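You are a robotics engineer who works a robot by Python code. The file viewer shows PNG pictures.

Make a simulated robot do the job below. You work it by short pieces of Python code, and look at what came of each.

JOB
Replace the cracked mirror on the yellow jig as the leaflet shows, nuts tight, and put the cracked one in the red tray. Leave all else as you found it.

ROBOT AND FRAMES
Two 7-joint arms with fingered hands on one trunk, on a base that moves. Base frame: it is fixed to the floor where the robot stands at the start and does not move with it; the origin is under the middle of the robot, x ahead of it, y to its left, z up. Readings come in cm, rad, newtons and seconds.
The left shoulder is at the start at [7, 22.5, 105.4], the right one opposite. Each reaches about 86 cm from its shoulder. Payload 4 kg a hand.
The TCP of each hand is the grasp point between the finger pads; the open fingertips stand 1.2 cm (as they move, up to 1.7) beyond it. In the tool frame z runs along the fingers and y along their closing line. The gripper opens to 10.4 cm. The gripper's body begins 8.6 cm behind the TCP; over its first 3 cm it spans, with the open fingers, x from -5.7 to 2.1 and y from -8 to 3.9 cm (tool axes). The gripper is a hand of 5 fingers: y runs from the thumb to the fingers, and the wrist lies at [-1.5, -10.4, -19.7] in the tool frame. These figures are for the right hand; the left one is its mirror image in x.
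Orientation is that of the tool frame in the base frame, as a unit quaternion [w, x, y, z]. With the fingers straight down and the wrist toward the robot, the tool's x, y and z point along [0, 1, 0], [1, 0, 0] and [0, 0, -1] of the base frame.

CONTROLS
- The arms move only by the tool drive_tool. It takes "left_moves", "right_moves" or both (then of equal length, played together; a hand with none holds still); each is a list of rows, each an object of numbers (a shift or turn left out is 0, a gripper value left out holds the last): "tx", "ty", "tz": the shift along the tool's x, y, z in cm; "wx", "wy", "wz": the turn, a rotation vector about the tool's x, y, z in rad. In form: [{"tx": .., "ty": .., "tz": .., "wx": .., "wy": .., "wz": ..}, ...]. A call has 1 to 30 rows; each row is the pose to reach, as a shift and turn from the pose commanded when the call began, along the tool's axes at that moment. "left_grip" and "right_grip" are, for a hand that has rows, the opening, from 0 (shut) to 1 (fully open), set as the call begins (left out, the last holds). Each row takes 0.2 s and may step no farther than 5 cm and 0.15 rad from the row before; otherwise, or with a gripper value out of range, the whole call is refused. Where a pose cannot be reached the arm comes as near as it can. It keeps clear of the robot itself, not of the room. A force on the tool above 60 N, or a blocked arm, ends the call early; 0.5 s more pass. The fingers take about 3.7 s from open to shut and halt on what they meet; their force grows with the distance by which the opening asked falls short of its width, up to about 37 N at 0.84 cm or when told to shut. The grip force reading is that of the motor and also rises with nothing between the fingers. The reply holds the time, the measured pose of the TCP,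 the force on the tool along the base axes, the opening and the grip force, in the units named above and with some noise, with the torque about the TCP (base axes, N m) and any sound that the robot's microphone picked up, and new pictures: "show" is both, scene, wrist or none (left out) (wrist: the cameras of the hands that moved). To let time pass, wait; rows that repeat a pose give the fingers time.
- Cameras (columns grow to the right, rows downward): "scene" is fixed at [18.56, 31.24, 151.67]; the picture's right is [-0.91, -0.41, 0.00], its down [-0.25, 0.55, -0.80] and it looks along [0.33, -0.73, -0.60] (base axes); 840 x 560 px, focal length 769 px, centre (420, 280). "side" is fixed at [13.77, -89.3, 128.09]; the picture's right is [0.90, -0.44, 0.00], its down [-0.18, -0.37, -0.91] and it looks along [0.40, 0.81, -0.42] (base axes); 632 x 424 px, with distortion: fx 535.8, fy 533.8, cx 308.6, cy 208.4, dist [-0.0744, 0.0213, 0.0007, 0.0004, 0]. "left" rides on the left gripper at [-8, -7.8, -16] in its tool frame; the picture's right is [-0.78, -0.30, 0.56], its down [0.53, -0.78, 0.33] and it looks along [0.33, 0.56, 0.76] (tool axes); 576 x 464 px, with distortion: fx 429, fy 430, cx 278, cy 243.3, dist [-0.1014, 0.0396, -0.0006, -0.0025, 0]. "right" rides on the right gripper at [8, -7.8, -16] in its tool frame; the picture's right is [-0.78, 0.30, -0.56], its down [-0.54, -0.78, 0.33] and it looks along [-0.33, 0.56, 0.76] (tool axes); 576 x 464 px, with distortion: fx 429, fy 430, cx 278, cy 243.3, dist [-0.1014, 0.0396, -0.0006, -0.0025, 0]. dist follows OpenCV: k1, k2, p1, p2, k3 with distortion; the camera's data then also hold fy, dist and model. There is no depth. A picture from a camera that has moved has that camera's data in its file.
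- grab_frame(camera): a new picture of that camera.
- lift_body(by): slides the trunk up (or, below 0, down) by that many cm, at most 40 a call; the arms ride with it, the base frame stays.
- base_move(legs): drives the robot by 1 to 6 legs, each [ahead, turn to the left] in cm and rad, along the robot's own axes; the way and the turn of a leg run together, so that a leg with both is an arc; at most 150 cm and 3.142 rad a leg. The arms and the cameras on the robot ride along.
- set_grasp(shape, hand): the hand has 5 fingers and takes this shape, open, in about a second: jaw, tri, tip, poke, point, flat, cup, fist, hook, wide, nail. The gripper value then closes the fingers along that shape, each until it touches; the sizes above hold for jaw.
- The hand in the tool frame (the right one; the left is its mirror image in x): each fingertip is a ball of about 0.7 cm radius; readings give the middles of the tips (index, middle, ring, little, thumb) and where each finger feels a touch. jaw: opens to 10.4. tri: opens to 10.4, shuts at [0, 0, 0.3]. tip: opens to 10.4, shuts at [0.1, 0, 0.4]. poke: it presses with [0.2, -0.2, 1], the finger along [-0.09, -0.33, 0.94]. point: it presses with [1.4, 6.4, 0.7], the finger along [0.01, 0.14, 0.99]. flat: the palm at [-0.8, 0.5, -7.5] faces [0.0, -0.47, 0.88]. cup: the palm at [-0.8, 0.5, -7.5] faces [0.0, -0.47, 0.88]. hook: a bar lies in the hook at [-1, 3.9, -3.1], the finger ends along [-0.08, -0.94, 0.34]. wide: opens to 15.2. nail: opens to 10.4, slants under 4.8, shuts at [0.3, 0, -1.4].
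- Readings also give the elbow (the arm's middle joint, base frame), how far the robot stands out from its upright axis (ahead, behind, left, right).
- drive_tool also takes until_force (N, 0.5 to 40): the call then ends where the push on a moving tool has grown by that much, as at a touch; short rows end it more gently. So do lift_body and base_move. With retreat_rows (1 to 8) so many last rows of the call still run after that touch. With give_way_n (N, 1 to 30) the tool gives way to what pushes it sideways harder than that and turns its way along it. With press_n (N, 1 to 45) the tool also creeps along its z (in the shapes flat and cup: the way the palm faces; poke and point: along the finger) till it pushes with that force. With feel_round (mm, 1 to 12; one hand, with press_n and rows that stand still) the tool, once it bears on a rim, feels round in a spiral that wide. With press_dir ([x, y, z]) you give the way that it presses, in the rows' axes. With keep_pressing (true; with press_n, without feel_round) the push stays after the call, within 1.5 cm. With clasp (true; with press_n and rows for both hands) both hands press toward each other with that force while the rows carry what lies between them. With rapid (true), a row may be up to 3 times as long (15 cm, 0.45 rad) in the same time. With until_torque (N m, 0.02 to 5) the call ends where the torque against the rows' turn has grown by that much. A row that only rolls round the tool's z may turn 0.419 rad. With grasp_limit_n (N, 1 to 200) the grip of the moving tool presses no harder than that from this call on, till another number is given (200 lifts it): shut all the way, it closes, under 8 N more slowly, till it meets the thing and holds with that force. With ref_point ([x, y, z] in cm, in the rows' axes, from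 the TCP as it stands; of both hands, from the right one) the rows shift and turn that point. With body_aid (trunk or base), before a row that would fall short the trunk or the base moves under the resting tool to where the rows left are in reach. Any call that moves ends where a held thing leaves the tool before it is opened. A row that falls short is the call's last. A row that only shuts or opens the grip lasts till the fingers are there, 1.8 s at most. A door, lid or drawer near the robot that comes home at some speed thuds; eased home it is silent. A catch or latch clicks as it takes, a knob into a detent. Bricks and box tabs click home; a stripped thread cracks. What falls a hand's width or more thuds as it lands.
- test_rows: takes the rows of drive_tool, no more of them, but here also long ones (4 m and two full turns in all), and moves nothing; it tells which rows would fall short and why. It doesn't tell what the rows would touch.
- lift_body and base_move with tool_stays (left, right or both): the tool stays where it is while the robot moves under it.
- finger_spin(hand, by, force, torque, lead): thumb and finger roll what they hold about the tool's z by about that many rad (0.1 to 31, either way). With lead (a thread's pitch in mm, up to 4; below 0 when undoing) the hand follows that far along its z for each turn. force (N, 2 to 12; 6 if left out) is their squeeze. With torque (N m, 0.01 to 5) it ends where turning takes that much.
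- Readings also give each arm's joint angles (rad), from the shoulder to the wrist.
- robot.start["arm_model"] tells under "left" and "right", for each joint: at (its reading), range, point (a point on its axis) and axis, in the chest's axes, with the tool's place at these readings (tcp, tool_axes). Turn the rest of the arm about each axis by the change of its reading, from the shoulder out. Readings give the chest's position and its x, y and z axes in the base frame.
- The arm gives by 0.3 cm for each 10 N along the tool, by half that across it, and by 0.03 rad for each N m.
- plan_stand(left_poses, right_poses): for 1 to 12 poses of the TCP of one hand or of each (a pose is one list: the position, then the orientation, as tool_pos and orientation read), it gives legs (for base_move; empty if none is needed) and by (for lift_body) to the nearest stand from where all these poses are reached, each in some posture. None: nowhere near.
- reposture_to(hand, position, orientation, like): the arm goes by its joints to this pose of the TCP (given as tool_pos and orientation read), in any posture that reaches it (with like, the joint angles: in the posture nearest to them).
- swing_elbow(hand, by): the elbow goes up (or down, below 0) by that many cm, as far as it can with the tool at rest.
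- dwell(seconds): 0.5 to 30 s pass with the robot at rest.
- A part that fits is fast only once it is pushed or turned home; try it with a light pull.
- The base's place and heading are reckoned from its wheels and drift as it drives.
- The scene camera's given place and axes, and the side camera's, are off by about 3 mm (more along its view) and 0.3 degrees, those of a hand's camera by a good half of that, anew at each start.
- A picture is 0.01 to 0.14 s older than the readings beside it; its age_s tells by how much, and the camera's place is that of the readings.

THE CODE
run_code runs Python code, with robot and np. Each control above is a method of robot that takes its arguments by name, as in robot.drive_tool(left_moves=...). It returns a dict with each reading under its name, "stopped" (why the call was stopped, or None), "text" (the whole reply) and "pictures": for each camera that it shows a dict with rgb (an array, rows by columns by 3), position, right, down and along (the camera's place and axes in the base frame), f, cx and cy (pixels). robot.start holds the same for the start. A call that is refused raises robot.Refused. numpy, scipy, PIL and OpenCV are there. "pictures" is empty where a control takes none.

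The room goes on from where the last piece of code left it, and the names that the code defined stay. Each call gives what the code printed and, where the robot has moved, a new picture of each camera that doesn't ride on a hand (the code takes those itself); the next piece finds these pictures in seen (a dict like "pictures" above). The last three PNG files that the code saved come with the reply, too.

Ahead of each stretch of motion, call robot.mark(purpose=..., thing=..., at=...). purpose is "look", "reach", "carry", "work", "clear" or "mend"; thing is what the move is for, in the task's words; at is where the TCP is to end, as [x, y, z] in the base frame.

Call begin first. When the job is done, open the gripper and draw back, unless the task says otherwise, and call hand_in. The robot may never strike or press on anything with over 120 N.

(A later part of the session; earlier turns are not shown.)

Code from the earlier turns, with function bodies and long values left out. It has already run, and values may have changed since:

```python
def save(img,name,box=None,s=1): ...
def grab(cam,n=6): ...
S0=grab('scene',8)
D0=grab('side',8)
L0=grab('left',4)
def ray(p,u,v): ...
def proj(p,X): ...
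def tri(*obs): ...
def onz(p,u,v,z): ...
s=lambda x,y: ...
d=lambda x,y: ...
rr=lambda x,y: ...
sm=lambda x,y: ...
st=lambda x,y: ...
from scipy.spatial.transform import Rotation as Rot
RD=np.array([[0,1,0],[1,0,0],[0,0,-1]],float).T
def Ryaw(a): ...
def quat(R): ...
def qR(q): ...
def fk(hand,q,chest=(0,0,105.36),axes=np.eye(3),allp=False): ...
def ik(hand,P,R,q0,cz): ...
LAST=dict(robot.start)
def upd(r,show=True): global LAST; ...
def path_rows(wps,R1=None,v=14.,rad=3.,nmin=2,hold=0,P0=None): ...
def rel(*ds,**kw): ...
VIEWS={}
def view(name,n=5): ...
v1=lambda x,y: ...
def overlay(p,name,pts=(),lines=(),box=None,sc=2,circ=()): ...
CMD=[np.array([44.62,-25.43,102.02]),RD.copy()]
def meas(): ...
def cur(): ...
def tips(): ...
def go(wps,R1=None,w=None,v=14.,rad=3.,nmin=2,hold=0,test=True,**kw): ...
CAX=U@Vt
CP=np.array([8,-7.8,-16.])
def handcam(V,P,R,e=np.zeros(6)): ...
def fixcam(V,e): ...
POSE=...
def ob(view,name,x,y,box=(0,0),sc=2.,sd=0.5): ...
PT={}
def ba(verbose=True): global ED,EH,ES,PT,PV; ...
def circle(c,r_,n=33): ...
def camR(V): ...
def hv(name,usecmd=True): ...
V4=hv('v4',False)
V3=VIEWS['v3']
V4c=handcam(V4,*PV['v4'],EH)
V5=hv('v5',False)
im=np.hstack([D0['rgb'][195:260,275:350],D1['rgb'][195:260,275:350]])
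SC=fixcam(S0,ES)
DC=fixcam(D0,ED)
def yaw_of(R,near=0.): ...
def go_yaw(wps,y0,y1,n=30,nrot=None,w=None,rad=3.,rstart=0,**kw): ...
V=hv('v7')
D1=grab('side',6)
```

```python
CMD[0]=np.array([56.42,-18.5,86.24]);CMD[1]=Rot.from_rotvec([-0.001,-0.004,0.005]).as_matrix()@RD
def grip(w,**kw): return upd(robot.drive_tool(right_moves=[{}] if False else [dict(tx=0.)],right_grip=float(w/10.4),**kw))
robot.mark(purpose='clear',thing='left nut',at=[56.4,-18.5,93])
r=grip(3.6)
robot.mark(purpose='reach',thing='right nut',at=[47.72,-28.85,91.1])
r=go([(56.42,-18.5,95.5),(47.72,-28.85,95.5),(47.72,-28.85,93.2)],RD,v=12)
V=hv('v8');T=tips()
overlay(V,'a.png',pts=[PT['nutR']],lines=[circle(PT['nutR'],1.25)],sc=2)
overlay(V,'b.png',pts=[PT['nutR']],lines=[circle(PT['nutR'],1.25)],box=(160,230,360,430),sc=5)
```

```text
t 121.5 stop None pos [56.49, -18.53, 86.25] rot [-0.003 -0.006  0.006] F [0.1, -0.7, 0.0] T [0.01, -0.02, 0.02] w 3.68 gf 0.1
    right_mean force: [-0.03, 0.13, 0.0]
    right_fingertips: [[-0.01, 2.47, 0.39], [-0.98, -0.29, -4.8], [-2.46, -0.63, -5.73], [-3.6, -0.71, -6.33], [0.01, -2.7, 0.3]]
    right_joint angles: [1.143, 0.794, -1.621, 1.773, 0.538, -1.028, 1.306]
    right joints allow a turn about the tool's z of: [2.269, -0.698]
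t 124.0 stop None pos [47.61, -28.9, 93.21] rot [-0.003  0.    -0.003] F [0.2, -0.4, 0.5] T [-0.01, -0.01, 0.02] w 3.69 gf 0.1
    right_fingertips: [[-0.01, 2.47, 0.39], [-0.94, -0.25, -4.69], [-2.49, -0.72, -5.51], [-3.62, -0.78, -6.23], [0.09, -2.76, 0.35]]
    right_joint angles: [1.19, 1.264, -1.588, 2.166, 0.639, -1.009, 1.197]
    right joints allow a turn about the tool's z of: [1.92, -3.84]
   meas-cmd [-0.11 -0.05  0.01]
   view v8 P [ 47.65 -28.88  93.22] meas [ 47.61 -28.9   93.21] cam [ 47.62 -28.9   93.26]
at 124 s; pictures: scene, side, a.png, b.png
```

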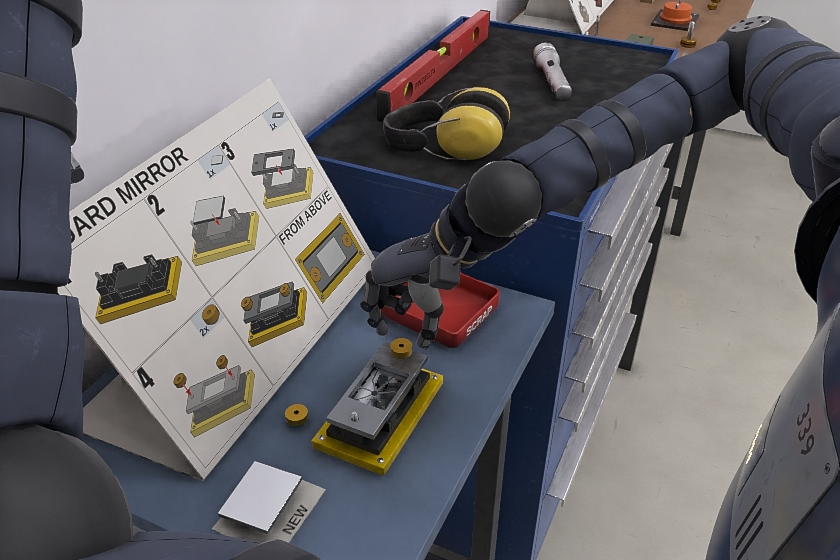

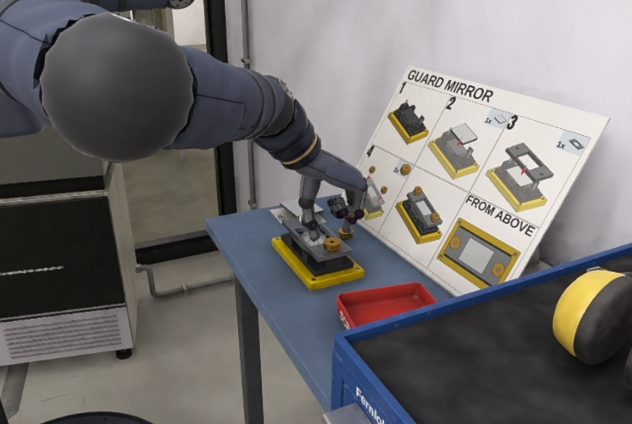

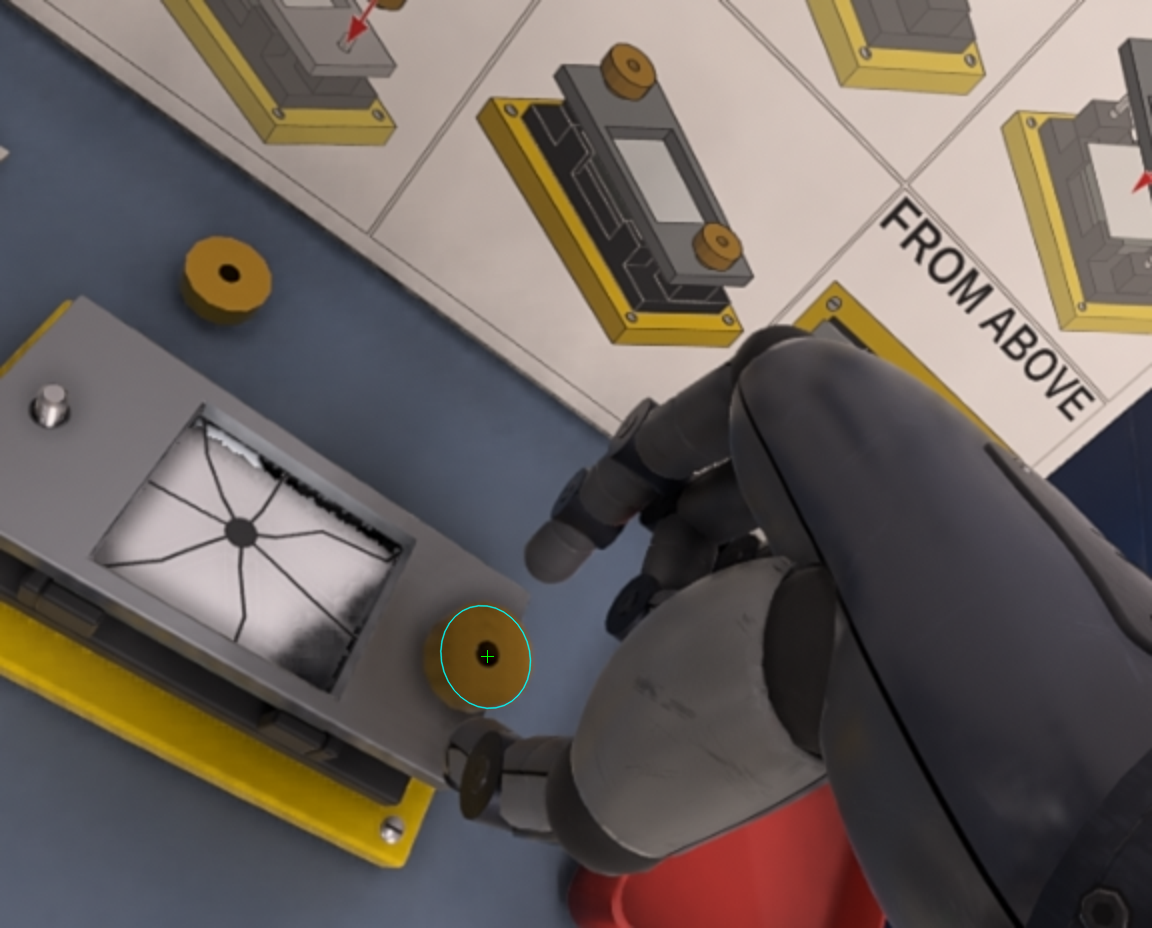

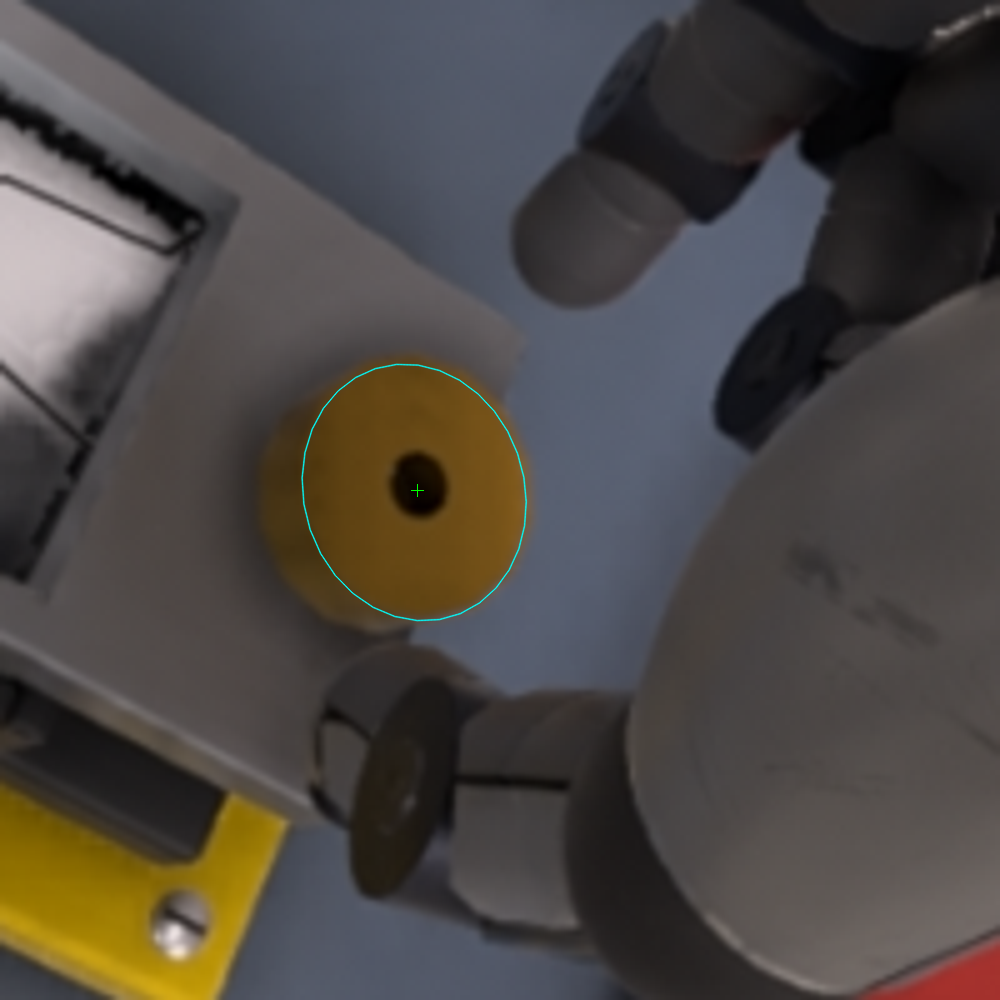

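```python
CMD[0]=np.array([47.63,-28.89,93.22]);CMD[1]=Rot.from_rotvec([-0.002,0,-0.003]).as_matrix()@RD
r=go([(47.72,-28.84,91.1)],RD,v=3,until_force=4)
V=hv('v9')
assert not r['stopped']
robot.mark(purpose='work',thing='right nut',at=[47.72,-28.84,92.1])
r=upd(robot.finger_spin(hand='right',by=-31,force=10,lead=-1.0))
V=hv('v10',False);save(V['rgb'],'a.png',None,2)
D1=grab('side',6)
im=np.hstack([D0['rgb'][195:270,275:360],D1['rgb'][195:270,275:360]]);save(im,'b.png',None,9)
```

```text
t 125.3 stop None pos [47.62, -28.72, 91.12] rot [ 0.004  0.004 -0.003] F [-0.2, -0.7, -1.3] T [0.0, -0.03, -0.01] w 3.69 gf 0.0
    right_fingertips: [[-0.01, 2.47, 0.39], [-0.94, -0.25, -4.69], [-2.49, -0.72, -5.51], [-3.62, -0.78, -6.23], [0.09, -2.76, 0.35]]
    right_joint angles: [1.145, 1.241, -1.599, 2.129, 0.59, -0.97, 1.225]
    right joints allow a turn about the tool's z of: [1.92, -3.84]
   meas-cmd [-0.1   0.12  0.02]
   view v9 P [ 47.65 -28.79  91.1 ] meas [ 47.62 -28.72  91.12] cam [ 47.61 -28.81  91.09]
t 188.3 stop None pos [47.81, -28.79, 91.43] rot [-0.01   0.014 -2.791] F [0.1, -0.6, -0.3] T [-0.02, 0.03, -0.02] w 2.95 gf 0.1
    right_mean force: [-0.05, -0.3, -0.09]
    right_fingertips: [[-0.05, 2.32, 0.47], [-0.91, -0.3, -4.9], [-2.55, -0.73, -5.64], [-3.64, -0.98, -6.12], [-0.05, -2.46, 0.34]]
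    right_joint angles: [1.251, 0.682, -1.499, 1.358, 1.587, -2.004, -2.779]
    fingers rolled: -16.057
    strokes: 6
   view v10 P [ 47.77 -28.81  91.46] meas [ 47.81 -28.79  91.43] cam [ 47.74 -28.83  91.49]
at 188 s; pictures: scene, side, a.png, b.png
```

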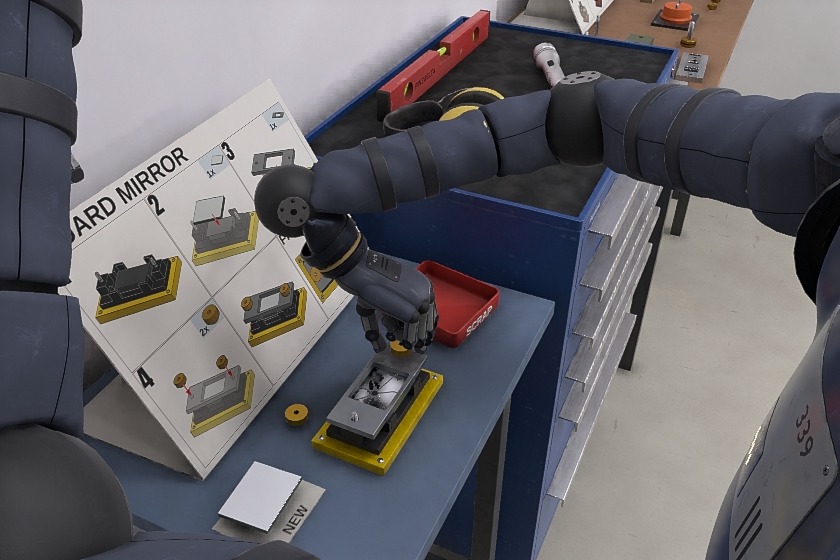

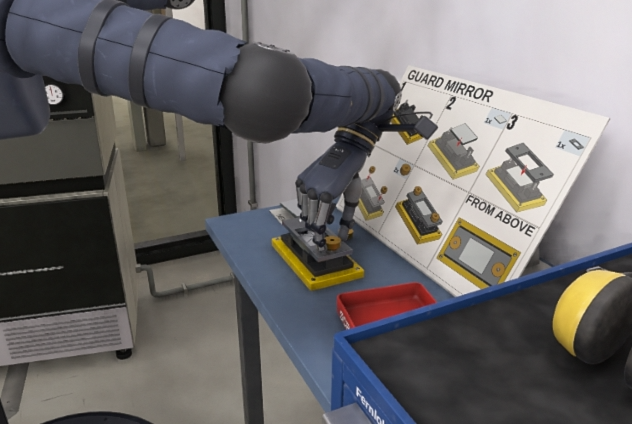

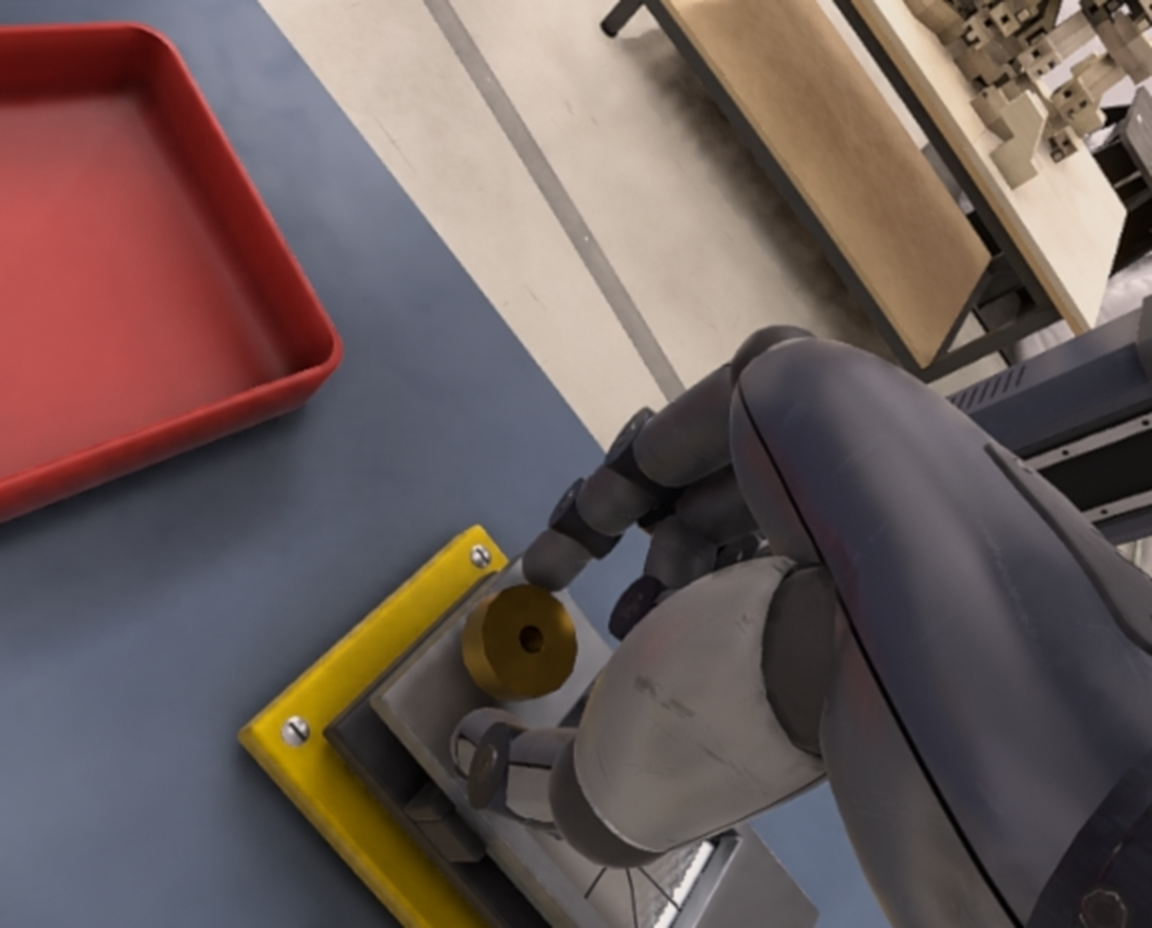

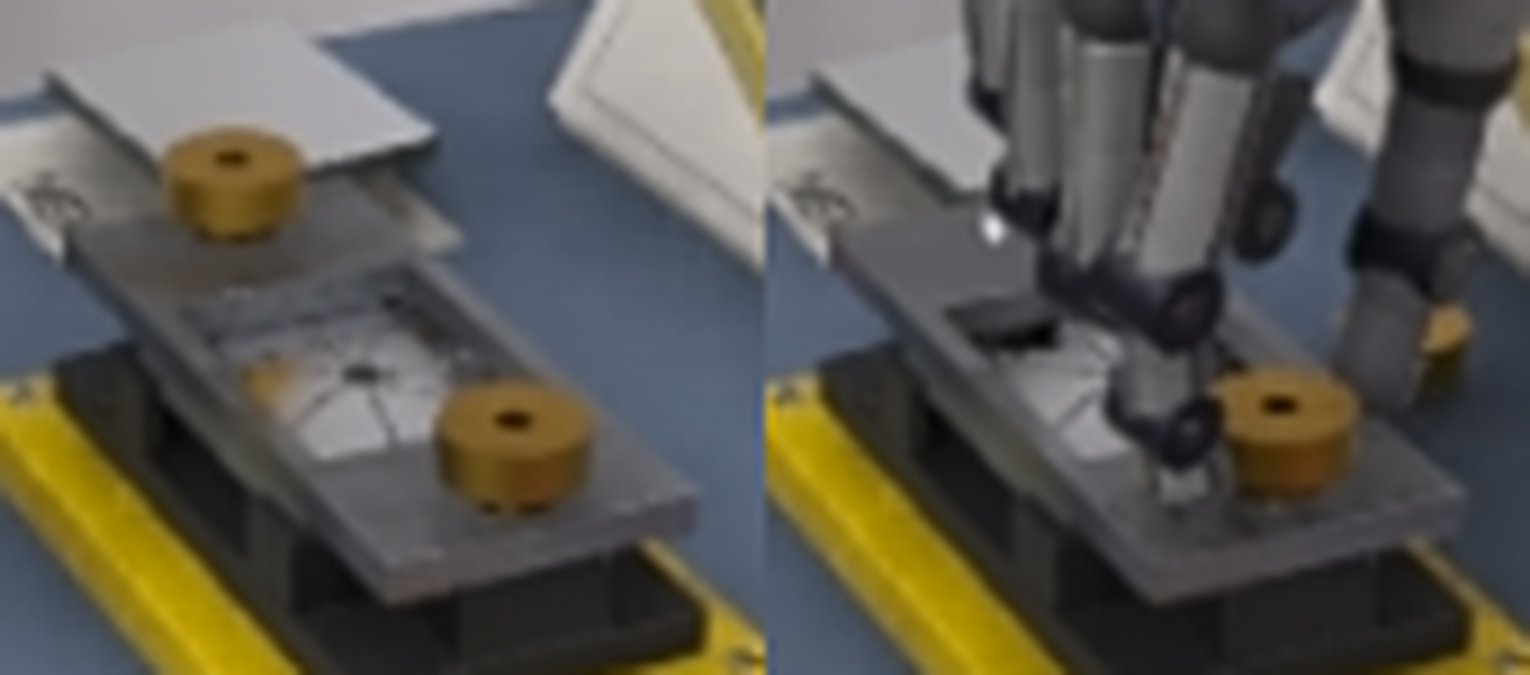

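```python
r=upd(robot.finger_spin(hand='right',by=-16,force=8,lead=-1.0))
V=hv('v11',False);save(V['rgb'],'a.png',None,2)
D1=grab('side',6)
im=np.hstack([D0['rgb'][195:270,275:360],D1['rgb'][195:270,275:360]]);save(im,'b.png',None,9)
```

```text
t 238.0 stop it has come off its thread and is still held pos [47.79, -28.78, 91.94] rot [-0.01   0.022 -2.789] F [0.1, 0.0, -0.1] T [0.01, 0.03, -0.01] w 2.17 gf 7.9
    right_fingertips: [[-0.03, 1.71, 0.32], [-0.71, -0.26, -5.92], [-2.52, -0.42, -6.48], [-3.65, -0.54, -7.05], [-0.02, -1.78, 0.16]]
    right_touch: [[0.05, 1.21, 0.38], -, -, -, [0.03, -1.2, 0.28]]
    right_joint angles: [1.306, 0.688, -1.578, 1.365, 1.639, -1.965, -2.782]
    fingers rolled: -9.442
    strokes: 6
    stopped: it has come off its thread and is still held
   view v11 P [ 47.77 -28.8   92.05] meas [ 47.79 -28.78  91.94] cam [ 47.74 -28.82  92.15]
at 238 s; pictures: scene, side, a.png, b.png
```

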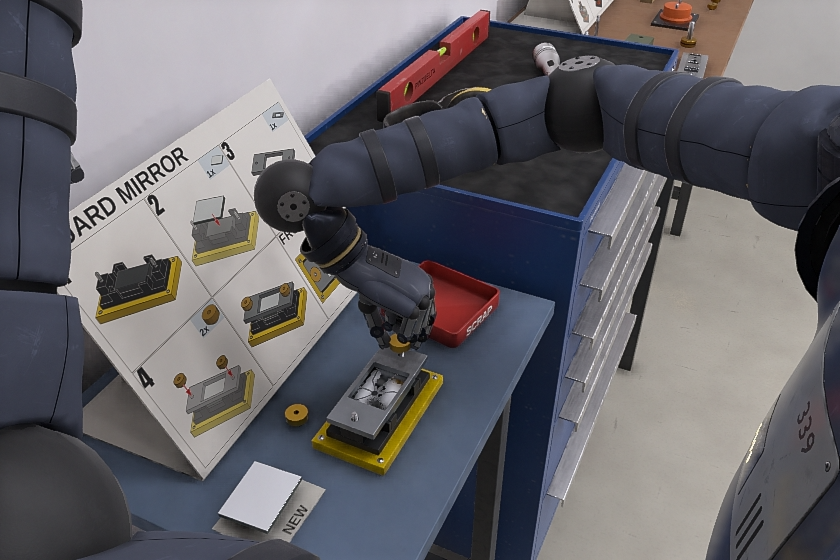

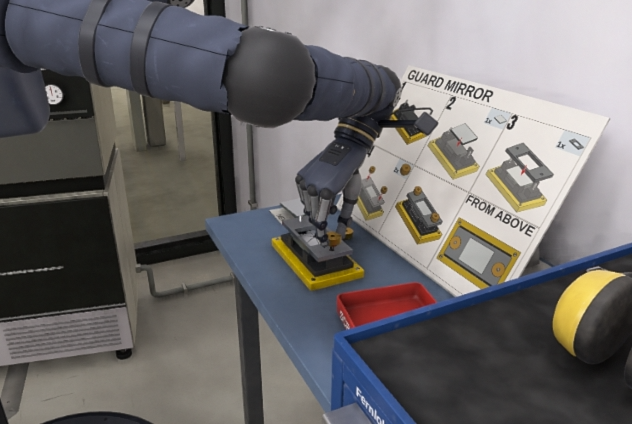

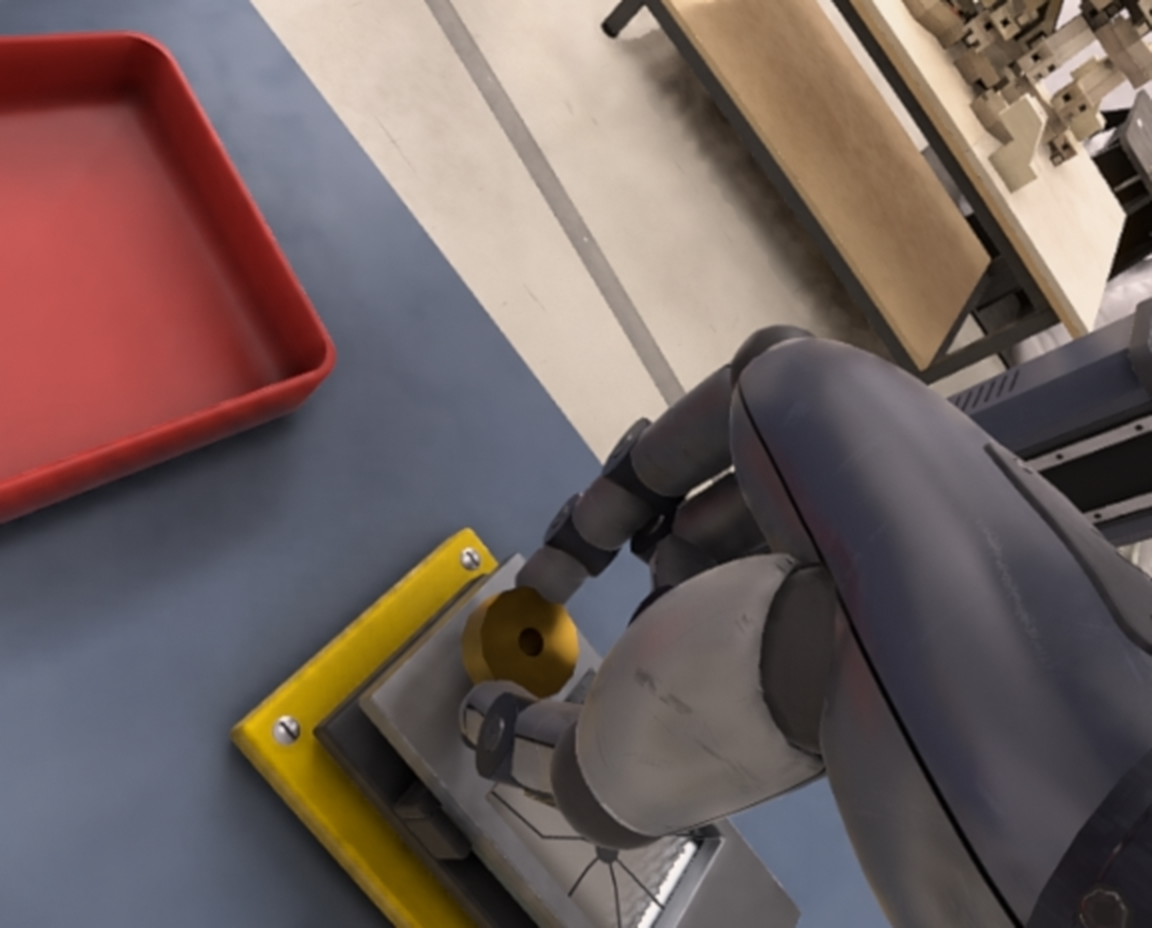

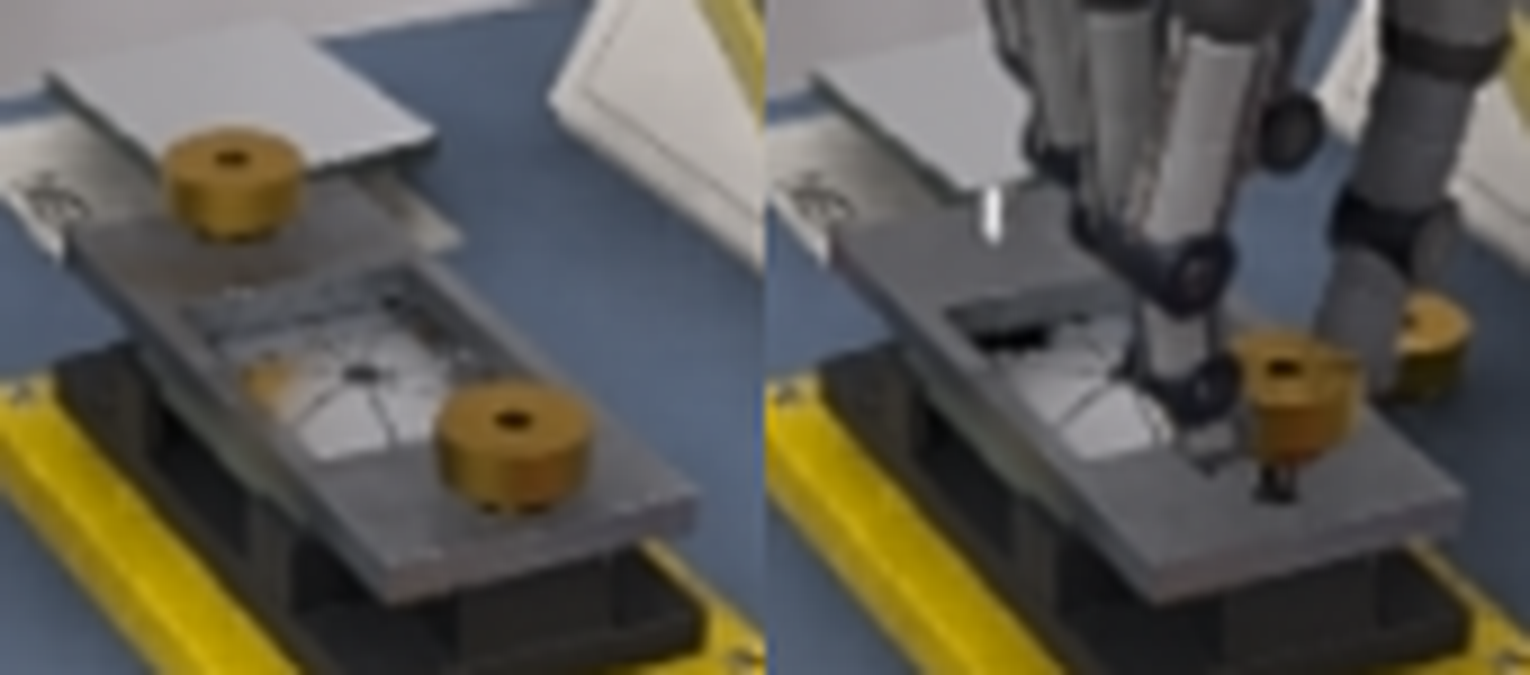

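```python
V=VIEWS['v11'];CMD[0]=V['P'].copy();CMD[1]=V['R'].copy()
robot.mark(purpose='carry',thing='right nut',at=[56.2,-28,86.25])
r=go_yaw([(47.77,-28.8,95.5),(56.2,-28,95.5),(56.2,-28,90.5)],3.5,0.,n=29,nrot=26,rstart=1,grasp_limit_n=8)
def sync(a=1.0):
    V=view('tmp',1);m,Rm=meas();R=Rot.from_matrix([Rm,camR(V)]).mean().as_matrix();c=V['position']-R@CP
    CMD[0]=CMD[0]+a*((m+c)/2-CMD[0]);CMD[1]=Rot.from_rotvec(a*Rot.from_matrix(R@CMD[1].T).as_rotvec()).as_matrix()@CMD[1]
assert not r['stopped']
sync(0.7)
r=go([(56.2,-28,86.9)],RD,v=6)
r=go([(56.2,-28,86.0)],v=0.7,until_force=2.0)
V=hv('v12');save(V['rgb'],'a.png',None,2)
D1=grab('side',6);save(D1['rgb'],'b.png',(320,200,420,280),10)
```

```text
t 244.0 stop None pos [56.47, -27.98, 90.39] rot [-0.003  0.     0.007] F [0.6, 0.5, -0.6] T [0.04, 0.04, 0.02] w 2.13 gf 7.8
    right_fingertips: [[0.06, 1.71, 0.35], [-0.71, -0.26, -5.92], [-2.52, -0.42, -6.48], [-3.65, -0.54, -7.05], [-0.02, -1.78, 0.16]]
    right_touch: [[0.06, 1.13, 0.37], -, -, -, [0.0, -1.21, 0.2]]
    right_joint angles: [1.279, 1.038, -1.677, 1.824, 0.721, -0.894, 1.124]
    right joints allow a turn about the tool's z of: [2.443, -0.524]
   meas-cmd [ 0.27  0.02 -0.11]
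t 245.0 stop None pos [56.1, -28.05, 87.12] rot [ 0.006  0.006 -0.003] F [0.5, -1.0, -0.8] T [-0.01, 0.02, 0.02] w 2.13 gf 7.9
    right_fingertips: [[0.06, 1.71, 0.35], [-0.71, -0.26, -5.92], [-2.52, -0.42, -6.48], [-3.65, -0.54, -7.05], [-0.02, -1.78, 0.16]]
    right_touch: [[-0.02, 1.16, 0.4], -, -, -, [0.0, -1.21, 0.32]]
    right_joint angles: [1.203, 1.011, -1.679, 1.77, 0.653, -0.84, 1.169]
    right joints allow a turn about the tool's z of: [2.443, -0.524]
   meas-cmd [-0.1  -0.05  0.22]
t 246.7 stop stopped in row 6 (right hand): the force on the tool changed by as much as was asked; the commanded pose now lies on the row's line, as far along as the tool got pos [56.14, -28.04, 86.43] rot [ 0.006  0.006 -0.003] F [-0.1, -0.8, 1.0] T [-0.03, 0.02, 0.02] w 2.13 gf 8.3
    right_fingertips: [[0.06, 1.71, 0.35], [-0.71, -0.26, -5.92], [-2.52, -0.42, -6.48], [-3.65, -0.54, -7.05], [-0.02, -1.78, 0.16]]
    right_touch: [[0.0, 1.19, 0.37], -, -, -, [-0.02, -1.2, 0.25]]
    right_joint angles: [1.185, 1.002, -1.677, 1.758, 0.635, -0.829, 1.18]
    right joints allow a turn about the tool's z of: [2.443, -0.524]
    stopped in row 6 (right hand): the force on the tool changed by as much as was asked; the commanded pose now lies on the row's line, as far along as the tool got
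   meas-cmd [-0.06 -0.04  0.  ]
   view v12 P [ 56.2  -27.97  86.37] meas [ 56.14 -28.04  86.43] cam [ 56.26 -27.86  86.26]
at 247 s; pictures: scene, side, a.png, b.png
```

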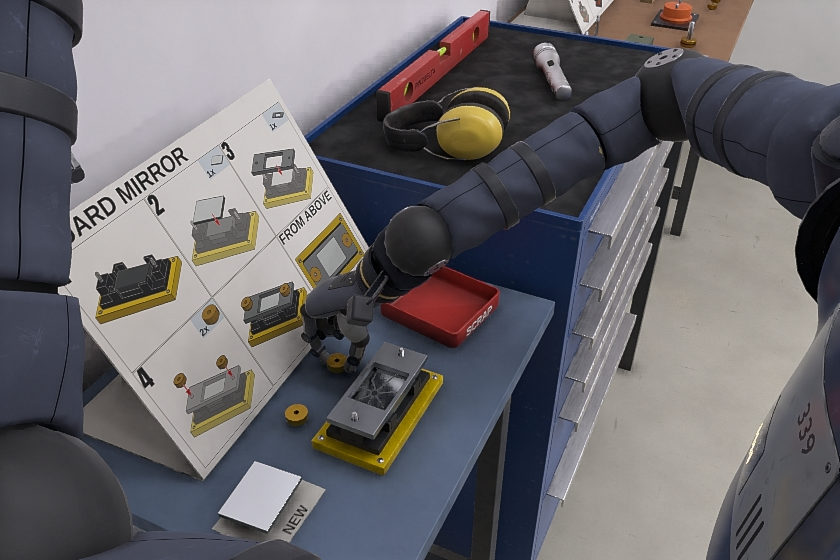

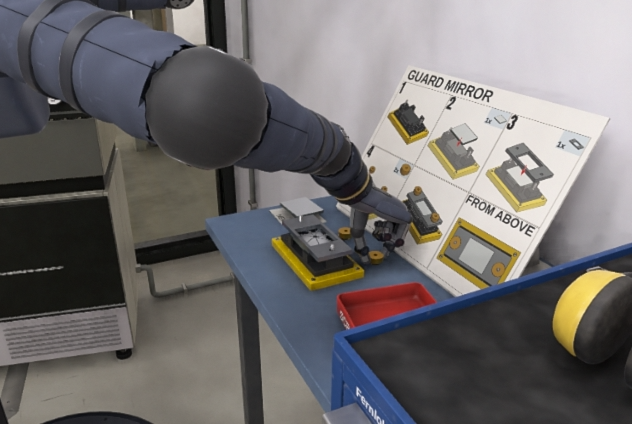

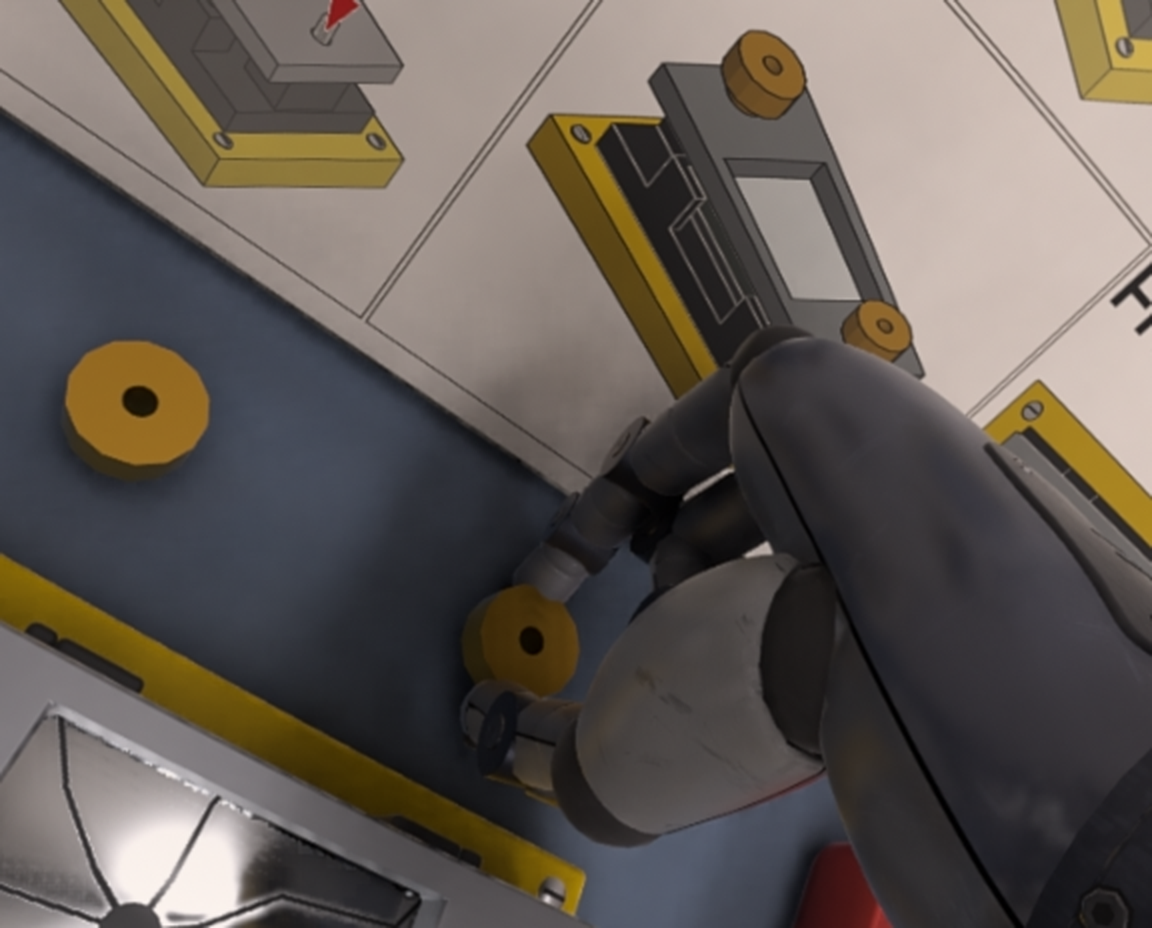

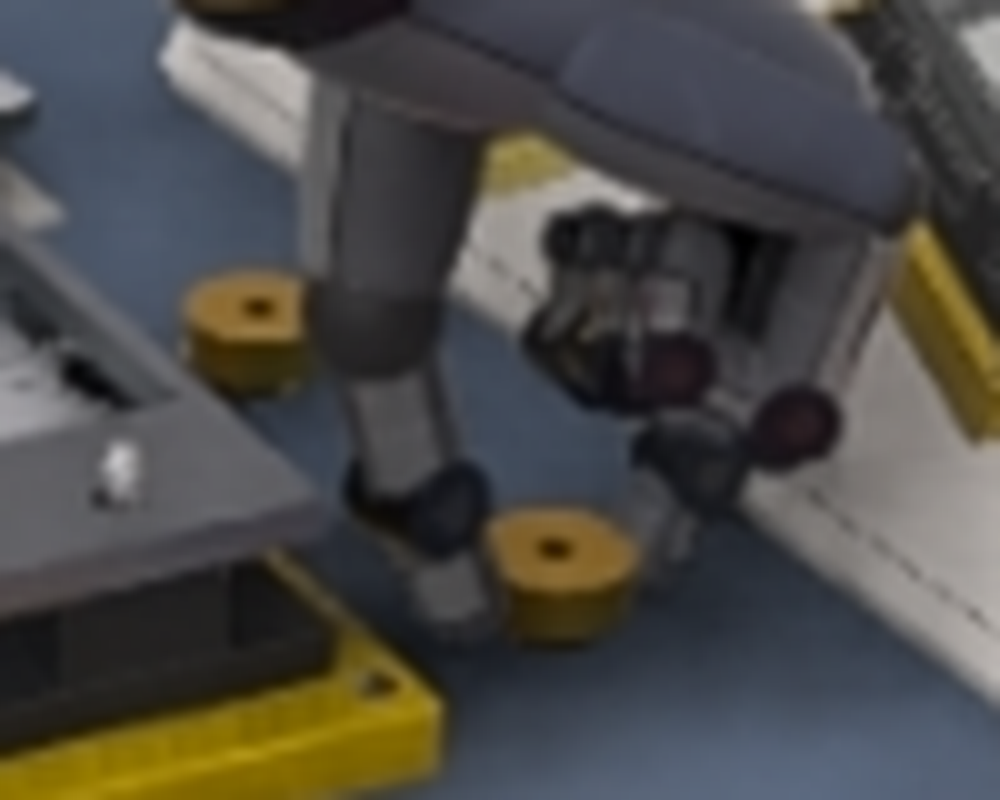

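```python
C={'right':[np.array([56.18,-28.0,86.38]),Rot.from_rotvec([0.004,0.004,-0.003]).as_matrix()@RD],'left':[np.array([61.05,2.1,128.62]),RD.copy()]}
AaxL=np.mean([[V['right'],V['down'],V['along']] for V in (L0,robot.start['pictures']['left'])],0)
CAXS={'right':CAX,'left':np.diag([-1,1,1])@CAX@np.diag([-1,1,1])};print((AaxL@RD).round(3),CAXS['left'].round(3))
CPS={'right':CP,'left':CP*[-1,1,1]};EHS={'right':EH.copy(),'left':np.zeros(6)}
def M(h): return np.array(LAST[h+'_tool_pos'],float),qR(LAST[h+'_orientation'])
def U(r,hs):
    global LAST
    LAST=r;print('t',r['t'],'STOP' if r['stopped'] else '',r['stopped'] or '')
    for h in hs:
        p,R=M(h);y=yaw_of(R);tl=Rot.from_matrix(R@Ryaw(y).T).as_rotvec()
        print(' ',h,'pos',p,'yaw',round(y,3),'tilt',tl[:2].round(3),'F',r[h+'_force'],'T',r[h+'_ft_torque'],'w',r[h+'_gripper_width'],'gf',r[h+'_grasp_force'])
    for ln in r['text'].split('\n'):
        if any(ln.startswith(h+k) for h in hs for k in('_fingertips','_touch','_mean','_joint')) or not ln.startswith(('t:','left_','right_','trunk','robot x','stands','chest','stopped')): print('     ',ln)
    return r
def rows_for(h,wps,R1,n,rad=3.,rfrac=1.0):
    p0,R0_=C[h];W=[p0]+[np.array(w,float) for w in wps];pts=[W[0]]
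    for i in range(1,len(W)-1):
        a,b,c=W[i-1],W[i],W[i+1];r1=min(rad,np.linalg.norm(b-a)/2);r2=min(rad,np.linalg.norm(c-b)/2)
        A=b+(a-b)/np.linalg.norm(a-b)*r1;B=b+(c-b)/np.linalg.norm(c-b)*r2
        for t in np.linspace(0,1,12): pts.append((1-t)**2*A+2*t*(1-t)*b+t*t*B)
    pts.append(W[-1]);pts=np.array(pts);sl=np.r_[0,np.cumsum(np.linalg.norm(np.diff(pts,axis=0),axis=1)+1e-9)]
    rv=np.zeros(3) if R1 is None else Rot.from_matrix(R0_.T@R1).as_rotvec();rows=[];ss=lambda u:u*u*(3-2*u)
    for k in range(1,n+1):
        p=np.array([np.interp(ss(k/n)*sl[-1],sl,pts[:,j]) for j in range(3)]);dl=R0_.T@(p-p0);w=rv*ss(min(1,k/n/rfrac))
        rows.append(dict(tx=float(dl[0]),ty=float(dl[1]),tz=float(dl[2]),wx=float(w[0]),wy=float(w[1]),wz=float(w[2])))
    return rows
def mv(n,left=None,right=None,hold=0,rad=3.,**kw):
    # left/right: (waypoints, R or None, opening or None)
    sp={h:a for h,a in(('left',left),('right',right)) if a is not None};mvs={}
    for h,a in sp.items():
        rows=rows_for(h,a[0],a[1],n,rad);mvs[h+'_moves']=rows+[rows[-1]]*hold
        if a[2] is not None: kw[h+'_grip']=float(a[2]/10.4)
    t=robot.test_rows(**mvs)['text']
    if not t.startswith('every row'): print(t);raise RuntimeError('reach')
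    r=U(robot.drive_tool(**mvs,**kw),list(sp))
    for h,a in sp.items():
        C[h][0]=np.array(a[0][-1],float)
        if a[1] is not None: C[h][1]=a[1].copy()
        if r['stopped'] or 'press_n' in kw:
            m=M(h)[0];C[h][0][2]=m[2]
            if np.linalg.norm(m[:2]-C[h][0][:2])>0.3: C[h][0]=m
        print('      meas-cmd',h,(M(h)[0]-C[h][0]).round(2))
    return r
def G(h,w,n=1,**kw): return U(robot.drive_tool(**{h+'_moves':[dict(tx=0.)]*n,h+'_grip':float(w/10.4)},**kw),[h])
def hcam(h,V,P,R,e=None):
    e=EHS[h] if e is None else e
    q=dict(V);A=(CAXS[h]@Rot.from_rotvec(e[3:]).as_matrix().T)@R.T
    q['position']=np.array(P)+R@(CPS[h]+e[:3]);q['right'],q['down'],q['along']=A;q['P']=np.array(P);q['R']=R;q['h']=h;return q
def HV(h,name):
    V=grab(h,4);m,Rm=M(h);A=np.array([V['right'],V['down'],V['along']]);u,_,vt=np.linalg.svd(A.T@CAXS[h])
    R=Rot.from_matrix([Rm,u@vt]).mean().as_matrix();c=V['position']-R@CPS[h];P=(m+c)/2
    print('   view',name,'P',P.round(2),'meas',m,'cam',c.round(2))
    q=hcam(h,V,P,R);q['tips']=np.array(LAST[h+'_fingertips']);VIEWS[name]=q;return q
JY=np.arctan2(*( (PT['nutL']-PT['nutR'])[[0,1]]*[-1,1]));JC=(PT['nutL']+PT['nutR'])/2
print('jig yaw',JY,JC,'frame c',np.mean([PT[k] for k in('fFL','fFR','fNL','fNR')],0),'screws',np.mean([PT[k] for k in('sFL','sFR','sNL','sNR')],0))
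robot.mark(purpose='clear',thing='right nut',at=[48,-48,105])
r=G('right',3.6)
robot.mark(purpose='reach',thing='frame over the mirror',at=[47.85,-23.25,89.8])
r=U(robot.set_grasp(shape='tri',hand='left'),['left'])
r=mv(20,left=([(55,-2,116),(47.85,-21,100),(47.85,-23.25,93.5)],Ryaw(JY),7.4),right=([(56.18,-28,95),(48,-48,105)],Ryaw(JY),None),rad=4)
V=HV('left','l1');T=V['P']+V['tips']@V['R'].T
overlay(V,'a.png',pts=[PT[k] for k in PT if k[0] in 'fsw']+[PT['crack']],circ=[(T[0],.7),(T[1],.7),(T[4],.8)],sc=2.5)
```

```text
[[-0.776 -0.295  0.558]
 [ 0.535 -0.777  0.332]
 [ 0.335  0.556  0.761]] [[-0.776 -0.298  0.556]
 [ 0.535 -0.777  0.332]
 [ 0.333  0.555  0.762]]
jig yaw -0.024785647251107778 [ 47.83981488 -23.24577654  91.14709111] frame c [ 47.84216882 -23.23801739  89.70078128] screws [ 47.83790539 -23.24106699  86.37349923]
t 248.2  
  right pos [ 56.16 -28.05  86.4 ] yaw -0.003 tilt [0.004 0.004] F [0.3, -0.2, 0.2] T [0.0, 0.02, 0.02] w 3.53 gf 0.1
      right_mean force: [-0.1, 0.12, 0.69]
      right_fingertips: [[-0.09, 2.48, 0.38], [-0.92, -0.42, -4.76], [-2.51, -0.68, -5.7], [-3.73, -0.77, -6.32], [0.04, -2.61, 0.36]]
      right_joint angles: [1.185, 1.002, -1.679, 1.756, 0.634, -0.829, 1.18]
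      right joints allow a turn about the tool's z of: [2.443, -0.524]
t 249.1  
  left pos [ 61.     2.16 128.7 ] yaw 0.001 tilt [0. 0.] F [0.3, 0.5, 0.1] T [0.01, 0.0, -0.01] w 10.2 gf 0.0
      left_fingertips: [[-0.92, 5.84, 0.32], [0.84, 5.89, 0.4], [2.53, -0.81, -5.07], [3.7, -0.76, -5.65], [0.02, -5.97, 0.16]]
      left_joint angles: [1.531, 0.031, -0.689, 1.34, 0.593, -2.011, 0.742]
t 253.5  
  left pos [ 47.74 -23.24  93.52] yaw -0.025 tilt [ 0.003 -0.   ] F [-0.7, 0.5, 0.1] T [-0.02, 0.01, -0.01] w 7.46 gf 0.0
  right pos [ 47.9  -48.08 104.93] yaw -0.017 tilt [-0.001 -0.004] F [0.1, 1.0, -1.0] T [-0.01, -0.03, -0.01] w 3.55 gf 0.0
      left_fingertips: [[-0.96, 4.34, 0.35], [0.96, 4.39, 0.43], [2.51, -0.72, -5.48], [3.59, -0.77, -6.17], [0.0, -4.45, 0.27]]
      left_joint angles: [1.239, -0.346, -1.63, 1.213, 0.613, -1.515, 1.59]
      right_fingertips: [[-0.09, 2.48, 0.38], [-0.92, -0.42, -4.76], [-2.48, -0.7, -5.48], [-3.55, -0.79, -6.2], [0.04, -2.61, 0.36]]
      right_joint angles: [1.471, 1.634, -1.51, 1.902, 1.346, -0.918, 0.363]
      left joints allow a turn about the tool's z of: [2.094, 0.0]
      right joints allow a turn about the tool's z of: [2.793, -3.142]
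      meas-cmd left [-0.11  0.01  0.02]
      meas-cmd right [-0.1  -0.08 -0.07]
   view l1 P [ 47.8  -23.22  93.47] meas [ 47.74 -23.24  93.52] cam [ 47.85 -23.19  93.42]
at 254 s; pictures: scene, side, a.png
```

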